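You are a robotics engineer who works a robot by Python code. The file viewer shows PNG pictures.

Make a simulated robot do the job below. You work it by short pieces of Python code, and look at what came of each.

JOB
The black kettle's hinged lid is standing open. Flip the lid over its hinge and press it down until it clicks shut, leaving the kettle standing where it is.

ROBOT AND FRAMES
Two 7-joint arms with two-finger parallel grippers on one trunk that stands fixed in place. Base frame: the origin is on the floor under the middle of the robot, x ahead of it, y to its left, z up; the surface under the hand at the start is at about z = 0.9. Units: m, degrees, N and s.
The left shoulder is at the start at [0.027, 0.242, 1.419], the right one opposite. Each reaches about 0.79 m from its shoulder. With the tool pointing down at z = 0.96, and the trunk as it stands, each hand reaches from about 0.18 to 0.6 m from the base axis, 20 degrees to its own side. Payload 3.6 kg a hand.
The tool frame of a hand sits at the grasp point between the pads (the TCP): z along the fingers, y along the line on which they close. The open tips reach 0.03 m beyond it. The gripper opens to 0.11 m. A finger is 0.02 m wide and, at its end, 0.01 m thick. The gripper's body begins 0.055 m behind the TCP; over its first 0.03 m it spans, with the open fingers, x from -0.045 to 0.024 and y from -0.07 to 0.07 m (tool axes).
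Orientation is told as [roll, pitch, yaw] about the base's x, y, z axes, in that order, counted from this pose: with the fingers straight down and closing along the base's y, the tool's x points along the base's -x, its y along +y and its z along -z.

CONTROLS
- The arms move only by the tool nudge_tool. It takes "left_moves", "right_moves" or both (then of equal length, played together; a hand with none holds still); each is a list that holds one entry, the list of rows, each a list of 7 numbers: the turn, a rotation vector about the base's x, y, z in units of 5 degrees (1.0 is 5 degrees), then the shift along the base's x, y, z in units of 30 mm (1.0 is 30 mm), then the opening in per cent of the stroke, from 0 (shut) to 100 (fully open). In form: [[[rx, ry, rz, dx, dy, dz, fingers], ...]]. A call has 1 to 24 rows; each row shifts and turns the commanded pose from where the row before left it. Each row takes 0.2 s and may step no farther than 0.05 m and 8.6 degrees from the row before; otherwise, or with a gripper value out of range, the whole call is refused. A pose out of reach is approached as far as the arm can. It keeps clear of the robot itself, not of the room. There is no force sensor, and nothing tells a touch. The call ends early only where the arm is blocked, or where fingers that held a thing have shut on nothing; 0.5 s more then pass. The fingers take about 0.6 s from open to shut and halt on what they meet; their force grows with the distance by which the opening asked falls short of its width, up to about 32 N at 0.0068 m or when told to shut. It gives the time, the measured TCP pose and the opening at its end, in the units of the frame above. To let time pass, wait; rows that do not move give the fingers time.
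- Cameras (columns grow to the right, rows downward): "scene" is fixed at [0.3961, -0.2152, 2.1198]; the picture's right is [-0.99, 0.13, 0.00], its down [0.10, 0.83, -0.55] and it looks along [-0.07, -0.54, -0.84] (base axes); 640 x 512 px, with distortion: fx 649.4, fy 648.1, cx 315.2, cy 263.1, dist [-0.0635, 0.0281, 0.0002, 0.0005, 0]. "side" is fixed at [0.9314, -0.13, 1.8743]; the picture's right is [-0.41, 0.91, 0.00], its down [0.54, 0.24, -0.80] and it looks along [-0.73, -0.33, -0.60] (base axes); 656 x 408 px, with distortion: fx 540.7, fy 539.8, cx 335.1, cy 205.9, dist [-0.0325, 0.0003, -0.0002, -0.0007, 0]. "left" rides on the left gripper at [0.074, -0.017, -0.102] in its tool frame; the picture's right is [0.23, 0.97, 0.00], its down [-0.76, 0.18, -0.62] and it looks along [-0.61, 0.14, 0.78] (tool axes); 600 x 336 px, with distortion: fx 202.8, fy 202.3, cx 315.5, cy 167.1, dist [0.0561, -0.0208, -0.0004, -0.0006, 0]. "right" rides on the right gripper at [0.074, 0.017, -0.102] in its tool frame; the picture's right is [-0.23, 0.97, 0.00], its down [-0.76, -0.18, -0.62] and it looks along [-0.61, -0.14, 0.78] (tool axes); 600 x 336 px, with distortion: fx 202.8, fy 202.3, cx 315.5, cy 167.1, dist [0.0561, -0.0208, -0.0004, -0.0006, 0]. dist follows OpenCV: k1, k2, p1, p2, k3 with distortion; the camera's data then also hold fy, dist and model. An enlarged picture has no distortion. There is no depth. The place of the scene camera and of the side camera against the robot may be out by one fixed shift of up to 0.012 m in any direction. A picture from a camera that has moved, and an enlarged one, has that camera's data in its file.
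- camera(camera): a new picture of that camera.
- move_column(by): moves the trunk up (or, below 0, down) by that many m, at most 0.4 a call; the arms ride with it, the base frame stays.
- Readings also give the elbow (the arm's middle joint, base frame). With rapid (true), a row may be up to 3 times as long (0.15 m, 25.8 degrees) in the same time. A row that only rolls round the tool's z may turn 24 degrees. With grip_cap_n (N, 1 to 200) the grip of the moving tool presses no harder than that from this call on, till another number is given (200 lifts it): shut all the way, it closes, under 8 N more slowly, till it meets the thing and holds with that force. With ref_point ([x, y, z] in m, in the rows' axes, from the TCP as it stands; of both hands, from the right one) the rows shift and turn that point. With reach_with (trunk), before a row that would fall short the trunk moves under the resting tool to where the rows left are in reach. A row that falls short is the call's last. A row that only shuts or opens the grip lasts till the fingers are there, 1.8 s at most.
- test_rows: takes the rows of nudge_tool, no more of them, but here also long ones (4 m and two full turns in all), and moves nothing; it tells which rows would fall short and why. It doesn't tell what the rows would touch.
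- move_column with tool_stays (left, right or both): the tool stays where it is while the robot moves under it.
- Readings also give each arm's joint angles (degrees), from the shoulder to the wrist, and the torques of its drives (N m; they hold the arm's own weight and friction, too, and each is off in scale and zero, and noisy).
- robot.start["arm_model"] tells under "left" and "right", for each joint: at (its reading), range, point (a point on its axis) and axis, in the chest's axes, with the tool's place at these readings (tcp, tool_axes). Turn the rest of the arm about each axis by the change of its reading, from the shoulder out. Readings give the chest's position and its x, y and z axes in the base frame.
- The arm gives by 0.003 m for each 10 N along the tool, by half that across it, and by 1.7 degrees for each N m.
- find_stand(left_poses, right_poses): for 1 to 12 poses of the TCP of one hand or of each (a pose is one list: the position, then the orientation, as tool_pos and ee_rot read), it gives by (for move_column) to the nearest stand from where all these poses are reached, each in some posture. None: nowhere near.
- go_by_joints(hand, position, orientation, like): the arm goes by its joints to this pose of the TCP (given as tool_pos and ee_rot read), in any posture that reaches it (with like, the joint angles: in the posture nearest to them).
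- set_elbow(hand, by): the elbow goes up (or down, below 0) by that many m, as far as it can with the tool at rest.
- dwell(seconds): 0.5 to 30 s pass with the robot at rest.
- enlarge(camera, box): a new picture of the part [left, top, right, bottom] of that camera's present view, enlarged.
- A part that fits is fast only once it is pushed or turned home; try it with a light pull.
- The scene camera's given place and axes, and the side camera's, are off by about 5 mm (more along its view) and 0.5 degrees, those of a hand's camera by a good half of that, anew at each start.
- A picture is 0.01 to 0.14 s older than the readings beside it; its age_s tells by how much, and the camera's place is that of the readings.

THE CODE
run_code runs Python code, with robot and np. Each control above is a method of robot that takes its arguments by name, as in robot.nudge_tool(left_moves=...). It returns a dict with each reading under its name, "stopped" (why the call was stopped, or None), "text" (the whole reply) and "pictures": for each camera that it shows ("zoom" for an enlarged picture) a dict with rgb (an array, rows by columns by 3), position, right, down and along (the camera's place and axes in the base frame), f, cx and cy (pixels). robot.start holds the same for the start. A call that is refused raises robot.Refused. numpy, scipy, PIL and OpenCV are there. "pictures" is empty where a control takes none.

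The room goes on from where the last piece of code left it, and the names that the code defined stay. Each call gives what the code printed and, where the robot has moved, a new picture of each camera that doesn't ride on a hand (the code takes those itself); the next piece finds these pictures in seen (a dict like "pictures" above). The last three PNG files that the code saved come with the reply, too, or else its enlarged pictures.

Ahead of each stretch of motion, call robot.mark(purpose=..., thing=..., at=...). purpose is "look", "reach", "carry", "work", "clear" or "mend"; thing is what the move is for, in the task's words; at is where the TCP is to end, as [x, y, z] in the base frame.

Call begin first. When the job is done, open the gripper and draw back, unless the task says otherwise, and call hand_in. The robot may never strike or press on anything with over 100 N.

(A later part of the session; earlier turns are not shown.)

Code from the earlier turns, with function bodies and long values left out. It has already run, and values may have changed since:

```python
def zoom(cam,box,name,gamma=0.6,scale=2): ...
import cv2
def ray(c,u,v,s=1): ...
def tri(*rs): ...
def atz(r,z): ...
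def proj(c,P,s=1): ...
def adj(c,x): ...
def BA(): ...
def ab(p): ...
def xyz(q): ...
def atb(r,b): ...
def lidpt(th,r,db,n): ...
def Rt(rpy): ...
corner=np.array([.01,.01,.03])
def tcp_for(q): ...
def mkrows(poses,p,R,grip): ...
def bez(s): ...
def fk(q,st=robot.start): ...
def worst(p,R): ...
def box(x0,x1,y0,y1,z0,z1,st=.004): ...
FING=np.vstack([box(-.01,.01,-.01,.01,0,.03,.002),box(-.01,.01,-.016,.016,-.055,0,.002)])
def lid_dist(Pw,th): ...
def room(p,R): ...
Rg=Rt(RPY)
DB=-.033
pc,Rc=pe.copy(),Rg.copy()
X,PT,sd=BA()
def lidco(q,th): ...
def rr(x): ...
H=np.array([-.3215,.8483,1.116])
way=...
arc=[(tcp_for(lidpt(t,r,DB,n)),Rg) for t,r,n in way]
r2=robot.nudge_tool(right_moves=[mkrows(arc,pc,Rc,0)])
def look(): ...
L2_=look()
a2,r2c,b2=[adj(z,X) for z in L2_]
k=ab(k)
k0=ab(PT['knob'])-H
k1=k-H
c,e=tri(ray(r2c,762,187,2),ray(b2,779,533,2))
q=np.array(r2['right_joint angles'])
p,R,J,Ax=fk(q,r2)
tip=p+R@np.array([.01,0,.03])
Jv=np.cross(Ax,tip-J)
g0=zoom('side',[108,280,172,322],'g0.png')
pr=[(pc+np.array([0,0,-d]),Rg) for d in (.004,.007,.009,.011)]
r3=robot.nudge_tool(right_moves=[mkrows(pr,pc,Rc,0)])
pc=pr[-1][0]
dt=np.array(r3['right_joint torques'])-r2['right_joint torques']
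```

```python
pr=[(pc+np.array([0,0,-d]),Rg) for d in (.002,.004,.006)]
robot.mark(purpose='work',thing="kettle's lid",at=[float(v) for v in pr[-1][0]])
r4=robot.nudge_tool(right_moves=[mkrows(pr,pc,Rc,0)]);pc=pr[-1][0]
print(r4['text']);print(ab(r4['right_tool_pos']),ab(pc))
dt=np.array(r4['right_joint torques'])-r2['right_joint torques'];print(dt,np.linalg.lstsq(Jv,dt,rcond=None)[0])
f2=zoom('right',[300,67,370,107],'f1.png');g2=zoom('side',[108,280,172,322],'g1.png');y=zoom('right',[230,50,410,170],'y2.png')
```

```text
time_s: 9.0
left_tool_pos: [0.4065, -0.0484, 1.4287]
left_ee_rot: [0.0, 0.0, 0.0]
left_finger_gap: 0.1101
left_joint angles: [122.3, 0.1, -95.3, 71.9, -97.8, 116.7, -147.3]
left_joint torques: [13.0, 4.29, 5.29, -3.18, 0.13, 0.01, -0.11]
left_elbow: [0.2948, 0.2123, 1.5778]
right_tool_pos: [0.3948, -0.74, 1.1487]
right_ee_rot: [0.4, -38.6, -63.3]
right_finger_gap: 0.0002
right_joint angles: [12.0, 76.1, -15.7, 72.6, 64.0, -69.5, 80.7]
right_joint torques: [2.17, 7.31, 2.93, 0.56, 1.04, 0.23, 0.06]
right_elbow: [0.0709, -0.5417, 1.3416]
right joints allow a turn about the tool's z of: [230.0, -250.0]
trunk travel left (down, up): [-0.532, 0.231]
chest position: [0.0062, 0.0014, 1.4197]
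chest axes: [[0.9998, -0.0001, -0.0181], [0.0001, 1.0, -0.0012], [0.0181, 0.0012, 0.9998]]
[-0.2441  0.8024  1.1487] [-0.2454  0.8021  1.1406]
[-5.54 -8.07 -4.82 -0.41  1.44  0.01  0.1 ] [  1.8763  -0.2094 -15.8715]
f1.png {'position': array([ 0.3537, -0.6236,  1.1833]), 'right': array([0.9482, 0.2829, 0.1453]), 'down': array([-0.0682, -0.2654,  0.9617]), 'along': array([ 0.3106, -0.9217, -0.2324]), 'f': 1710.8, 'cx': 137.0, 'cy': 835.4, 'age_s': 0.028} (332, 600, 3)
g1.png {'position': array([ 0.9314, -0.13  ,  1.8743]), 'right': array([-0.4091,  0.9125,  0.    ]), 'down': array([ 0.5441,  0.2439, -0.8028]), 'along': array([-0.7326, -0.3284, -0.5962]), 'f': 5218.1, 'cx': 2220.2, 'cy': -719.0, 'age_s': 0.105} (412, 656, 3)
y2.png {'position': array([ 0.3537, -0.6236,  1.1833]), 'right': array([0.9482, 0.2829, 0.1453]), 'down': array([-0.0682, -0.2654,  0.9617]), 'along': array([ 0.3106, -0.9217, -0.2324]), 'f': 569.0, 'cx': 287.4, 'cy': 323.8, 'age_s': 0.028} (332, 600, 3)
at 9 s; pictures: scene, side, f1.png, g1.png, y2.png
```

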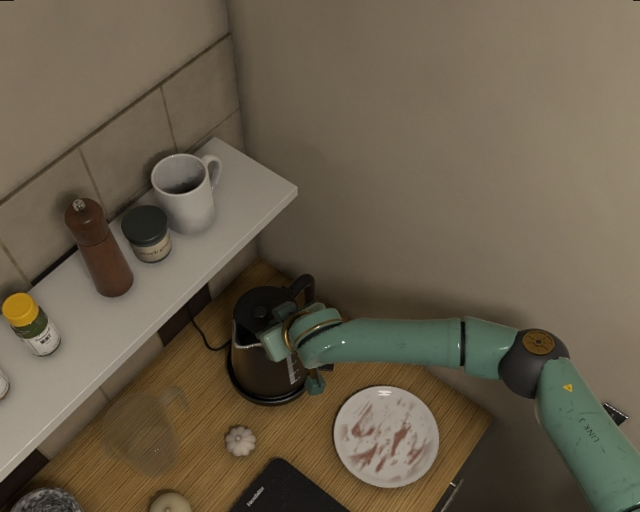

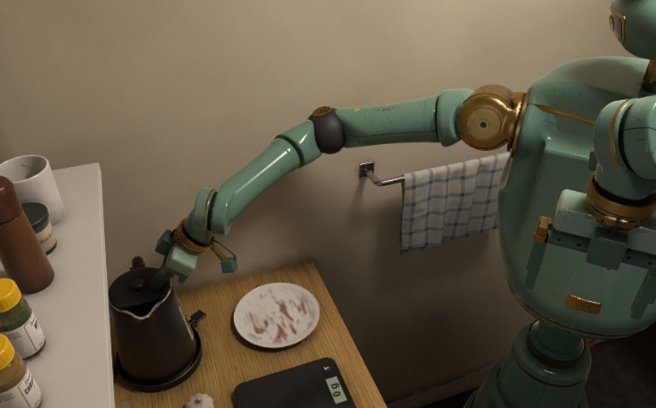

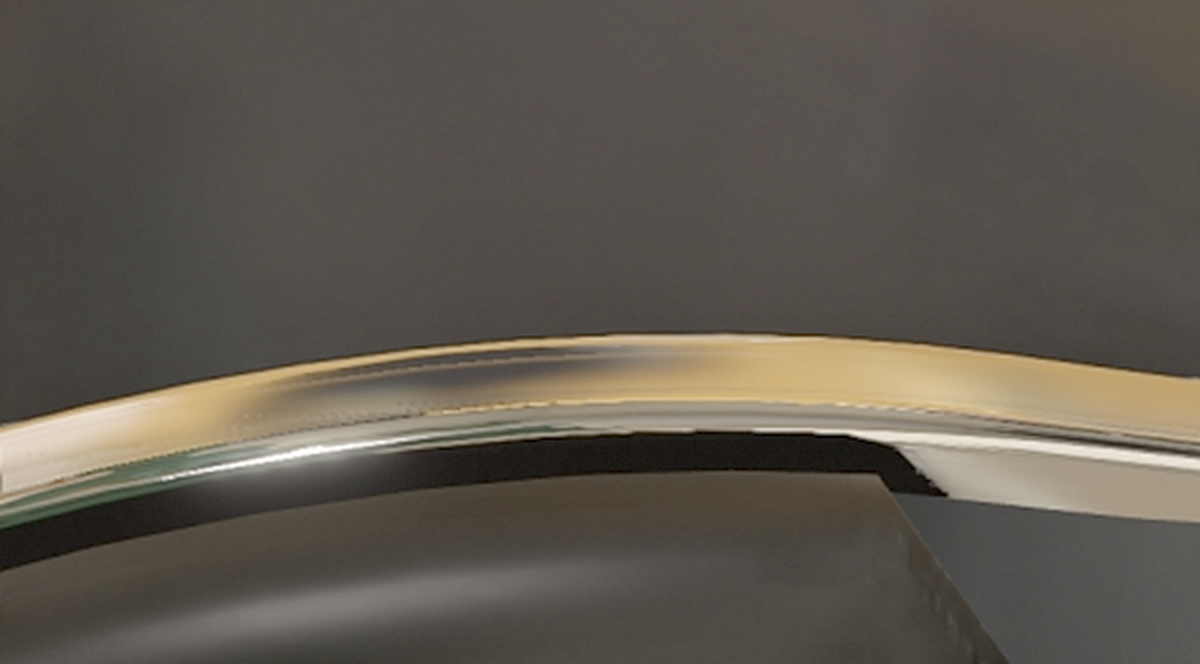

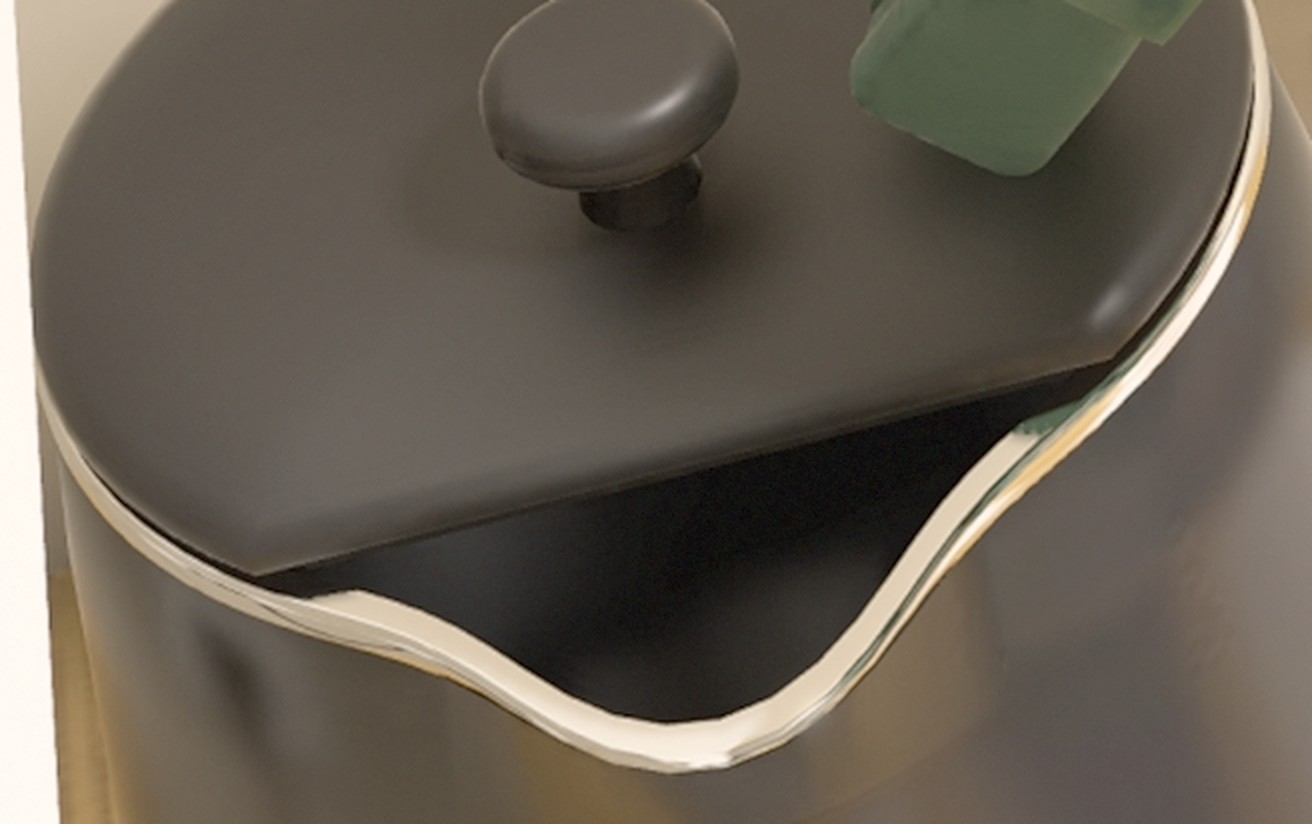

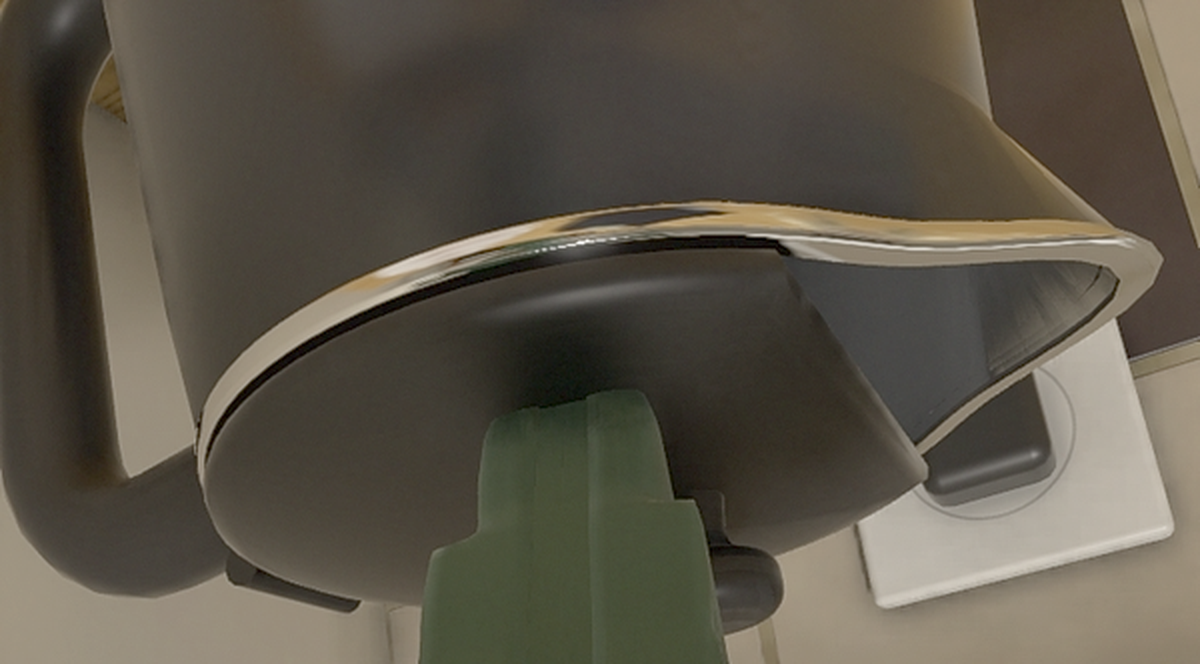

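```python
s1=zoom('right',[240,85,310,135],'s1.png',gamma=.5)
s2=zoom('side',[150,262,185,312],'s2.png',gamma=.5)
s3=zoom('scene',[226,280,290,335],'s3.png',gamma=.5)
a=cv2.cvtColor(g0['rgb'],cv2.COLOR_RGB2GRAY).astype(np.float32);b=cv2.cvtColor(g2['rgb'],cv2.COLOR_RGB2GRAY).astype(np.float32)
for nm,(x0,y0,x1,y1_) in {'knob':(225,0,385,125),'edge':(190,200,420,280),'spout':(250,320,450,400)}.items():
    w=np.eye(2,3,dtype=np.float32)
    try: print(nm,cv2.findTransformECC(a[y0:y1_,x0:x1],b[y0:y1_,x0:x1],w,cv2.MOTION_TRANSLATION))
    except Exception as e: print(nm,'no fit')
```

```text
s1.png {'position': array([ 0.3537, -0.6236,  1.1833]), 'right': array([0.9482, 0.2829, 0.1453]), 'down': array([-0.0682, -0.2654,  0.9617]), 'along': array([ 0.3106, -0.9217, -0.2324]), 'f': 1354.4, 'cx': 567.7, 'cy': 544.7, 'age_s': 0.028} (332, 600, 3)
s2.png {'position': array([ 0.9314, -0.13  ,  1.8743]), 'right': array([-0.4091,  0.9125,  0.    ]), 'down': array([ 0.5441,  0.2439, -0.8028]), 'along': array([-0.7326, -0.3284, -0.5962]), 'f': 4404.7, 'cx': 1697.9, 'cy': -458.8, 'age_s': 0.105} (412, 656, 3)
s3.png {'position': array([ 0.3961, -0.2152,  2.1198]), 'right': array([-0.9921,  0.1255,  0.    ]), 'down': array([ 0.105 ,  0.8303, -0.5473]), 'along': array([-0.0687, -0.543 , -0.8369]), 'f': 6019.3, 'cx': 851.0, 'cy': -157.0, 'age_s': 0.082} (512, 640, 3)
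knob (0.9554513467448075, array([[1.    , 0.    , 0.7076],
       [0.    , 1.    , 0.8408]], dtype=float32))
edge (0.9985490720113672, array([[ 1.    ,  0.    , -0.1511],
       [ 0.    ,  1.    ,  0.2732]], dtype=float32))
spout (0.9990330272667958, array([[1.    , 0.    , 0.195 ],
       [0.    , 1.    , 0.3952]], dtype=float32))
at 9 s; pictures: s1.png, s2.png, s3.png
```

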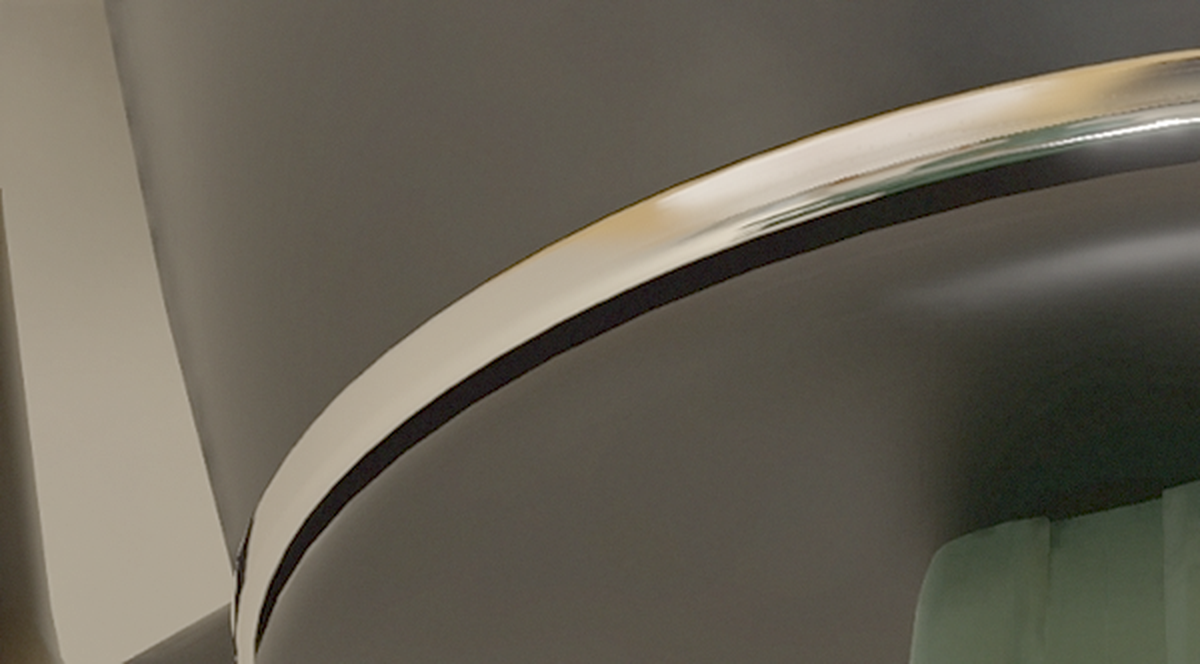

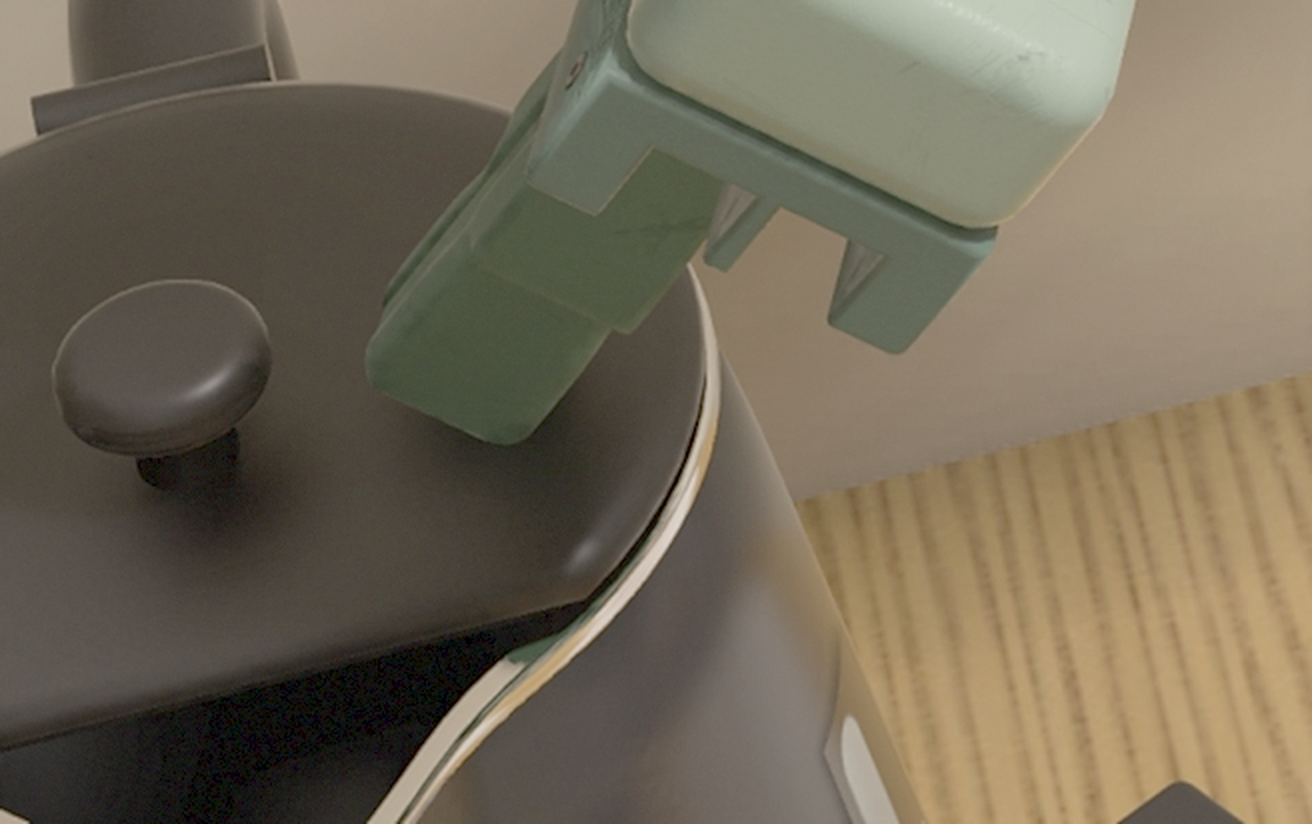

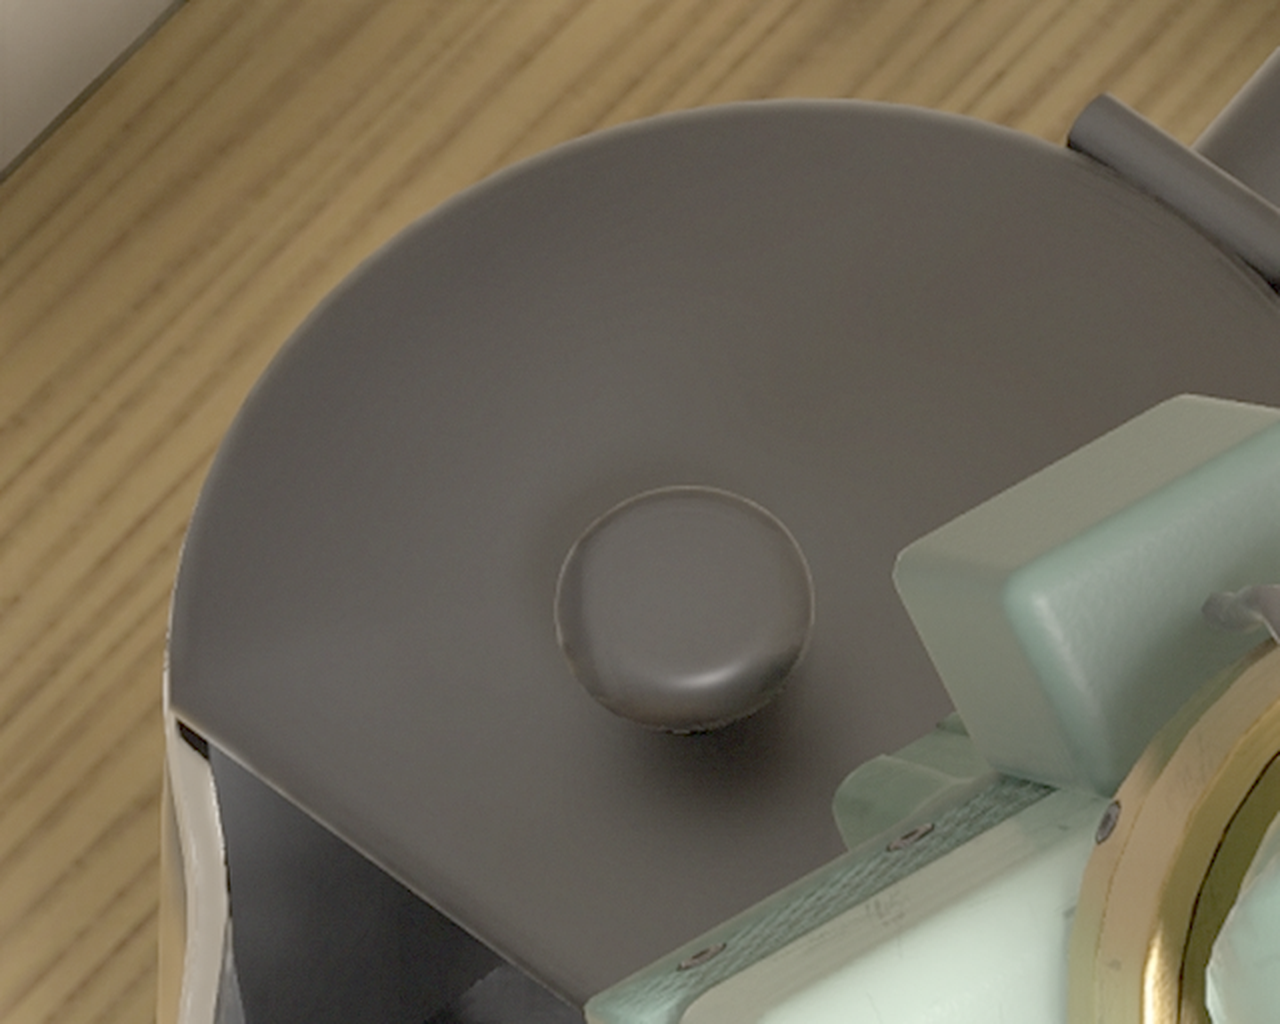

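```python
p0=pc.copy();pe=xyz([-.185,.71,1.27]);c1=p0+np.array([0,0,.05]);c2=pe-xyz([.025,-.04,.035])
ret=[(bez(s),Rg) for s in (.07,.18,.33,.5,.67,.82,.93,1)]
for p,R in ret: print(ab(p),np.round(worst(p,R),3),np.round(room(p,R),3))
rows=mkrows(ret,pc,Rc,[0,0,0,25,50,75,100,100])
t=robot.test_rows(right_moves=[rows])['text'];print(t)
if 'every row' in t and min(worst(p,R)[0] for p,R in ret)>-.385:
    robot.mark(purpose='clear',thing="kettle's lid",at=[float(v) for v in pe])
    r5=robot.nudge_tool(right_moves=[rows]);pc=pe
    print(r5['text'])
    g3=zoom('side',[108,280,172,322],'g1.png');e1=zoom('scene',[200,230,360,410],'e1.png');e2=zoom('side',[80,210,240,400],'e2.png')
    b=cv2.cvtColor(g3['rgb'],cv2.COLOR_RGB2GRAY).astype(np.float32)
    for nm,(x0,y0,x1,y1_) in {'knob':(225,0,385,125),'edge':(190,200,420,280),'spout':(250,320,450,400)}.items():
        try: print(nm,cv2.findTransformECC(a[y0:y1_,x0:x1],b[y0:y1_,x0:x1],np.eye(2,3,dtype=np.float32),cv2.MOTION_TRANSLATION)[1][:,2])
        except Exception as e: print(nm,'no fit')
```

```text
[-0.2449  0.8014  1.151 ] [-0.335  0.518] [0.143 0.1  ]
[-0.2422  0.7974  1.167 ] [-0.34  0.51] [0.145 0.095]
[-0.2355  0.7874  1.1881] [-0.347  0.496] [0.152 0.093]
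[-0.2246  0.7711  1.2109] [-0.355  0.476] [0.163 0.095]
[-0.2115  0.7513  1.2324] [-0.363  0.453] [0.176 0.108]
[-0.1992  0.7324  1.2502] [-0.367  0.433] [0.188 0.122]
[-0.1904  0.7186  1.2625] [-0.37   0.419] [0.197 0.134]
[-0.185  0.71   1.27 ] [-0.371  0.41 ] [0.203 0.142]
every row is in reach
time_s: 11.0
left_tool_pos: [0.4095, -0.0514, 1.4292]
left_ee_rot: [0.1, 0.0, 0.0]
left_finger_gap: 0.1101
left_joint angles: [122.3, 0.1, -95.3, 71.8, -97.8, 116.8, -147.4]
left_joint torques: [13.05, 4.3, 5.47, -2.92, 0.15, -0.07, -0.05]
left_elbow: [0.2948, 0.2123, 1.5778]
right_tool_pos: [0.3702, -0.635, 1.2687]
right_ee_rot: [-0.1, -38.0, -62.9]
right_finger_gap: 0.1098
right_joint angles: [6.6, 109.8, -23.1, 105.5, 84.4, -72.7, 108.7]
right_joint torques: [6.63, 12.76, 8.09, -2.39, -0.45, -0.12, -0.03]
right_elbow: [0.0424, -0.5368, 1.5173]
right joints allow a turn about the tool's z of: [60.0, -280.0]
trunk travel left (down, up): [-0.532, 0.231]
chest position: [0.0078, -0.0004, 1.4178]
chest axes: [[0.9998, 0.0, -0.019], [0.0, 1.0, 0.0], [0.019, 0.0, 0.9998]]
g1.png {'position': array([ 0.9314, -0.13  ,  1.8743]), 'right': array([-0.4091,  0.9125,  0.    ]), 'down': array([ 0.5441,  0.2439, -0.8028]), 'along': array([-0.7326, -0.3284, -0.5962]), 'f': 5218.1, 'cx': 2220.2, 'cy': -719.0, 'age_s': 0.118} (412, 656, 3)
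e1.png {'position': array([ 0.3961, -0.2152,  2.1198]), 'right': array([-0.9921,  0.1255,  0.    ]), 'down': array([ 0.105 ,  0.8303, -0.5473]), 'along': array([-0.0687, -0.543 , -0.8369]), 'f': 1834.9, 'cx': 420.1, 'cy': 93.9, 'age_s': 0.095} (512, 640, 3)
e2.png {'position': array([ 0.9314, -0.13  ,  1.8743]), 'right': array([-0.4091,  0.9125,  0.    ]), 'down': array([ 0.5441,  0.2439, -0.8028]), 'along': array([-0.7326, -0.3284, -0.5962]), 'f': 1155.8, 'cx': 705.2, 'cy': -8.9, 'age_s': 0.118} (412, 656, 3)
knob [0.1751 0.6112]
edge [ 1.9744 -0.9363]
spout [-0.0373  0.1529]
at 11 s; pictures: scene, side, g1.png, e1.png, e2.png
```

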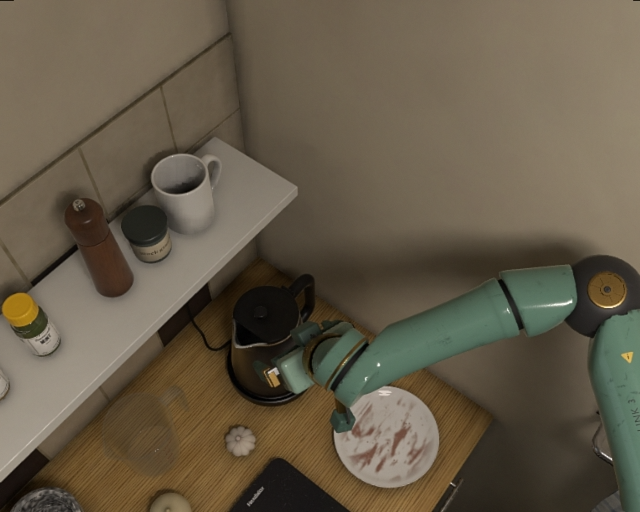

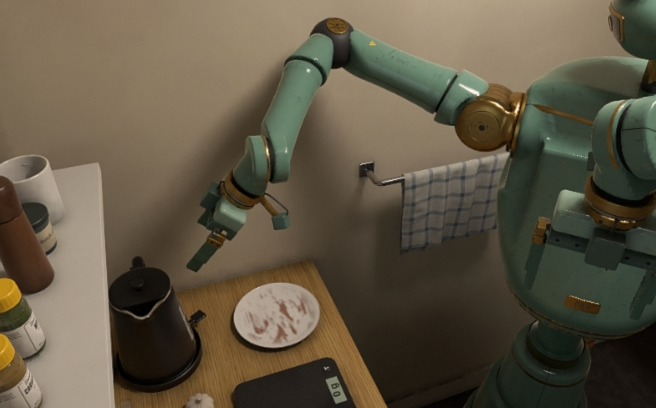

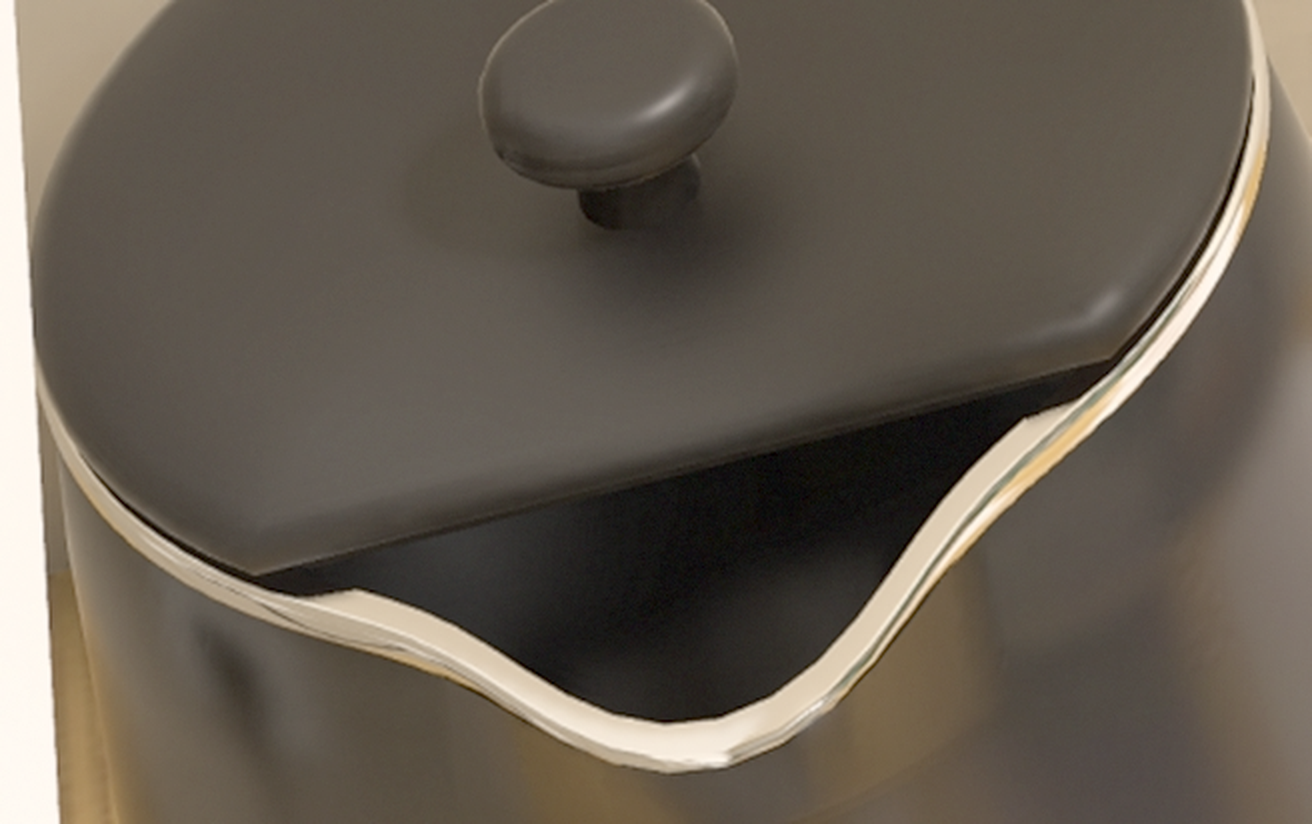

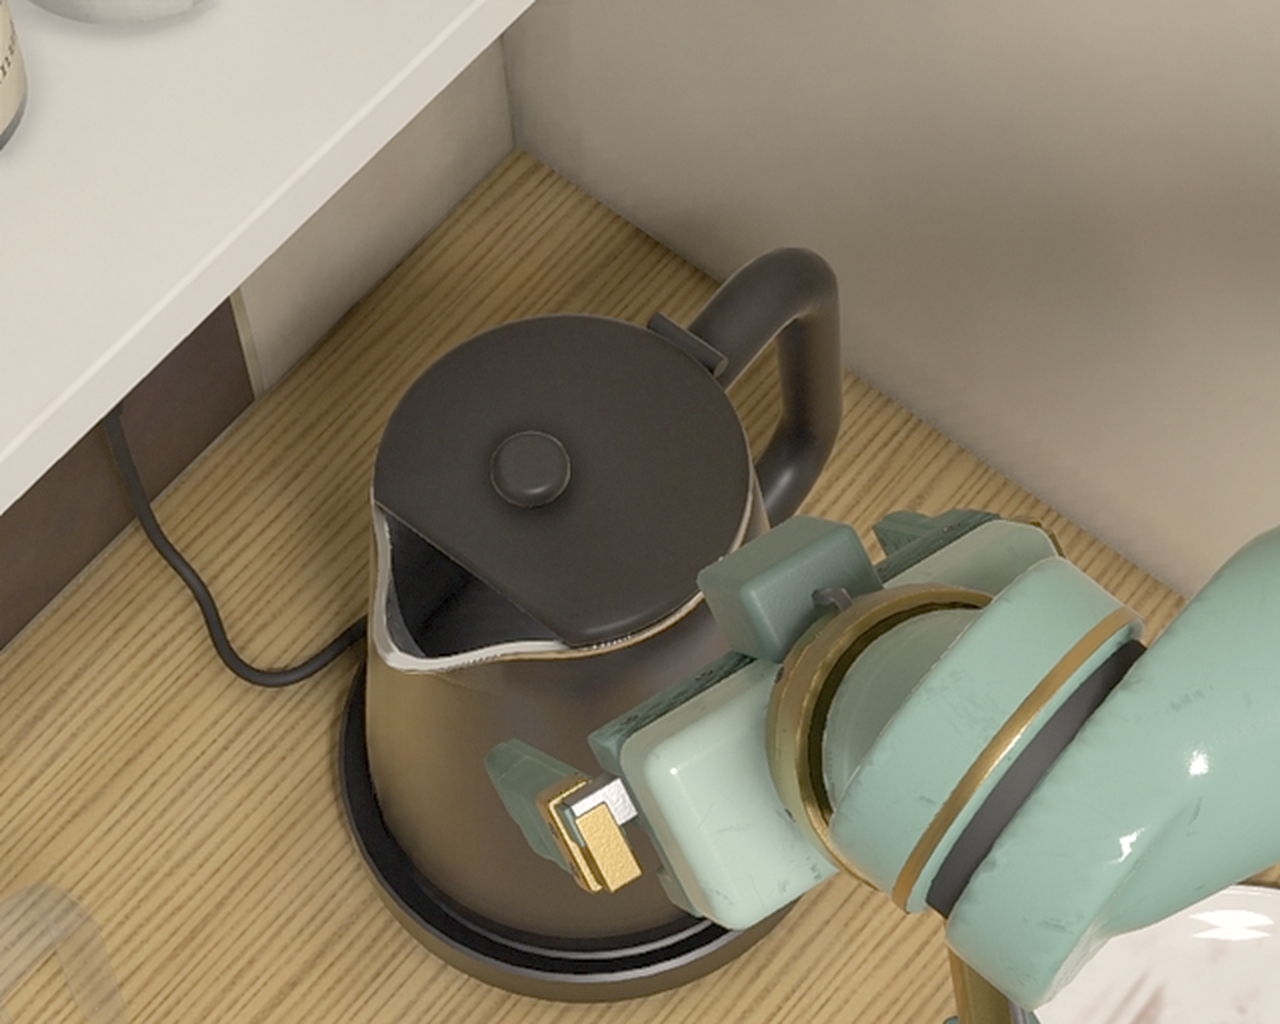

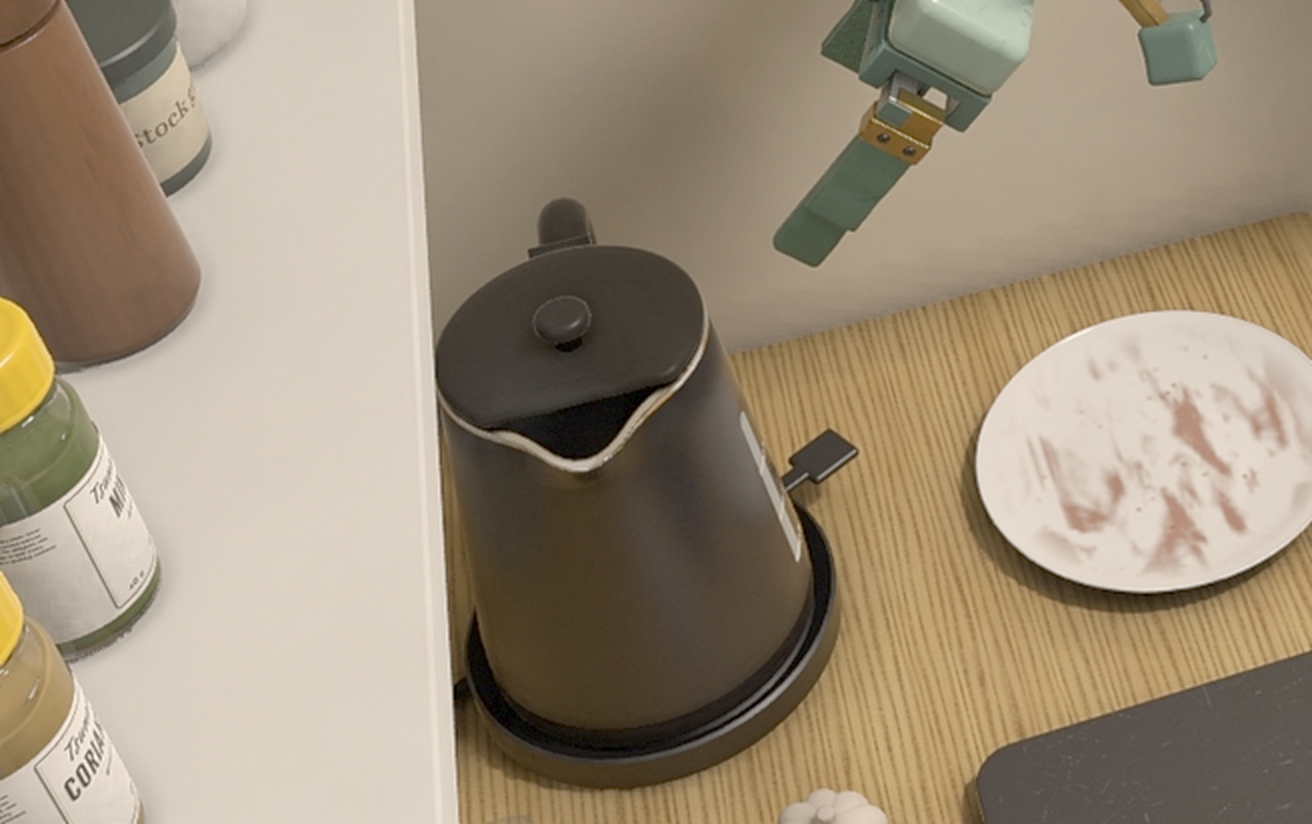

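Request:
hand_in()

```text
Handed in.
```

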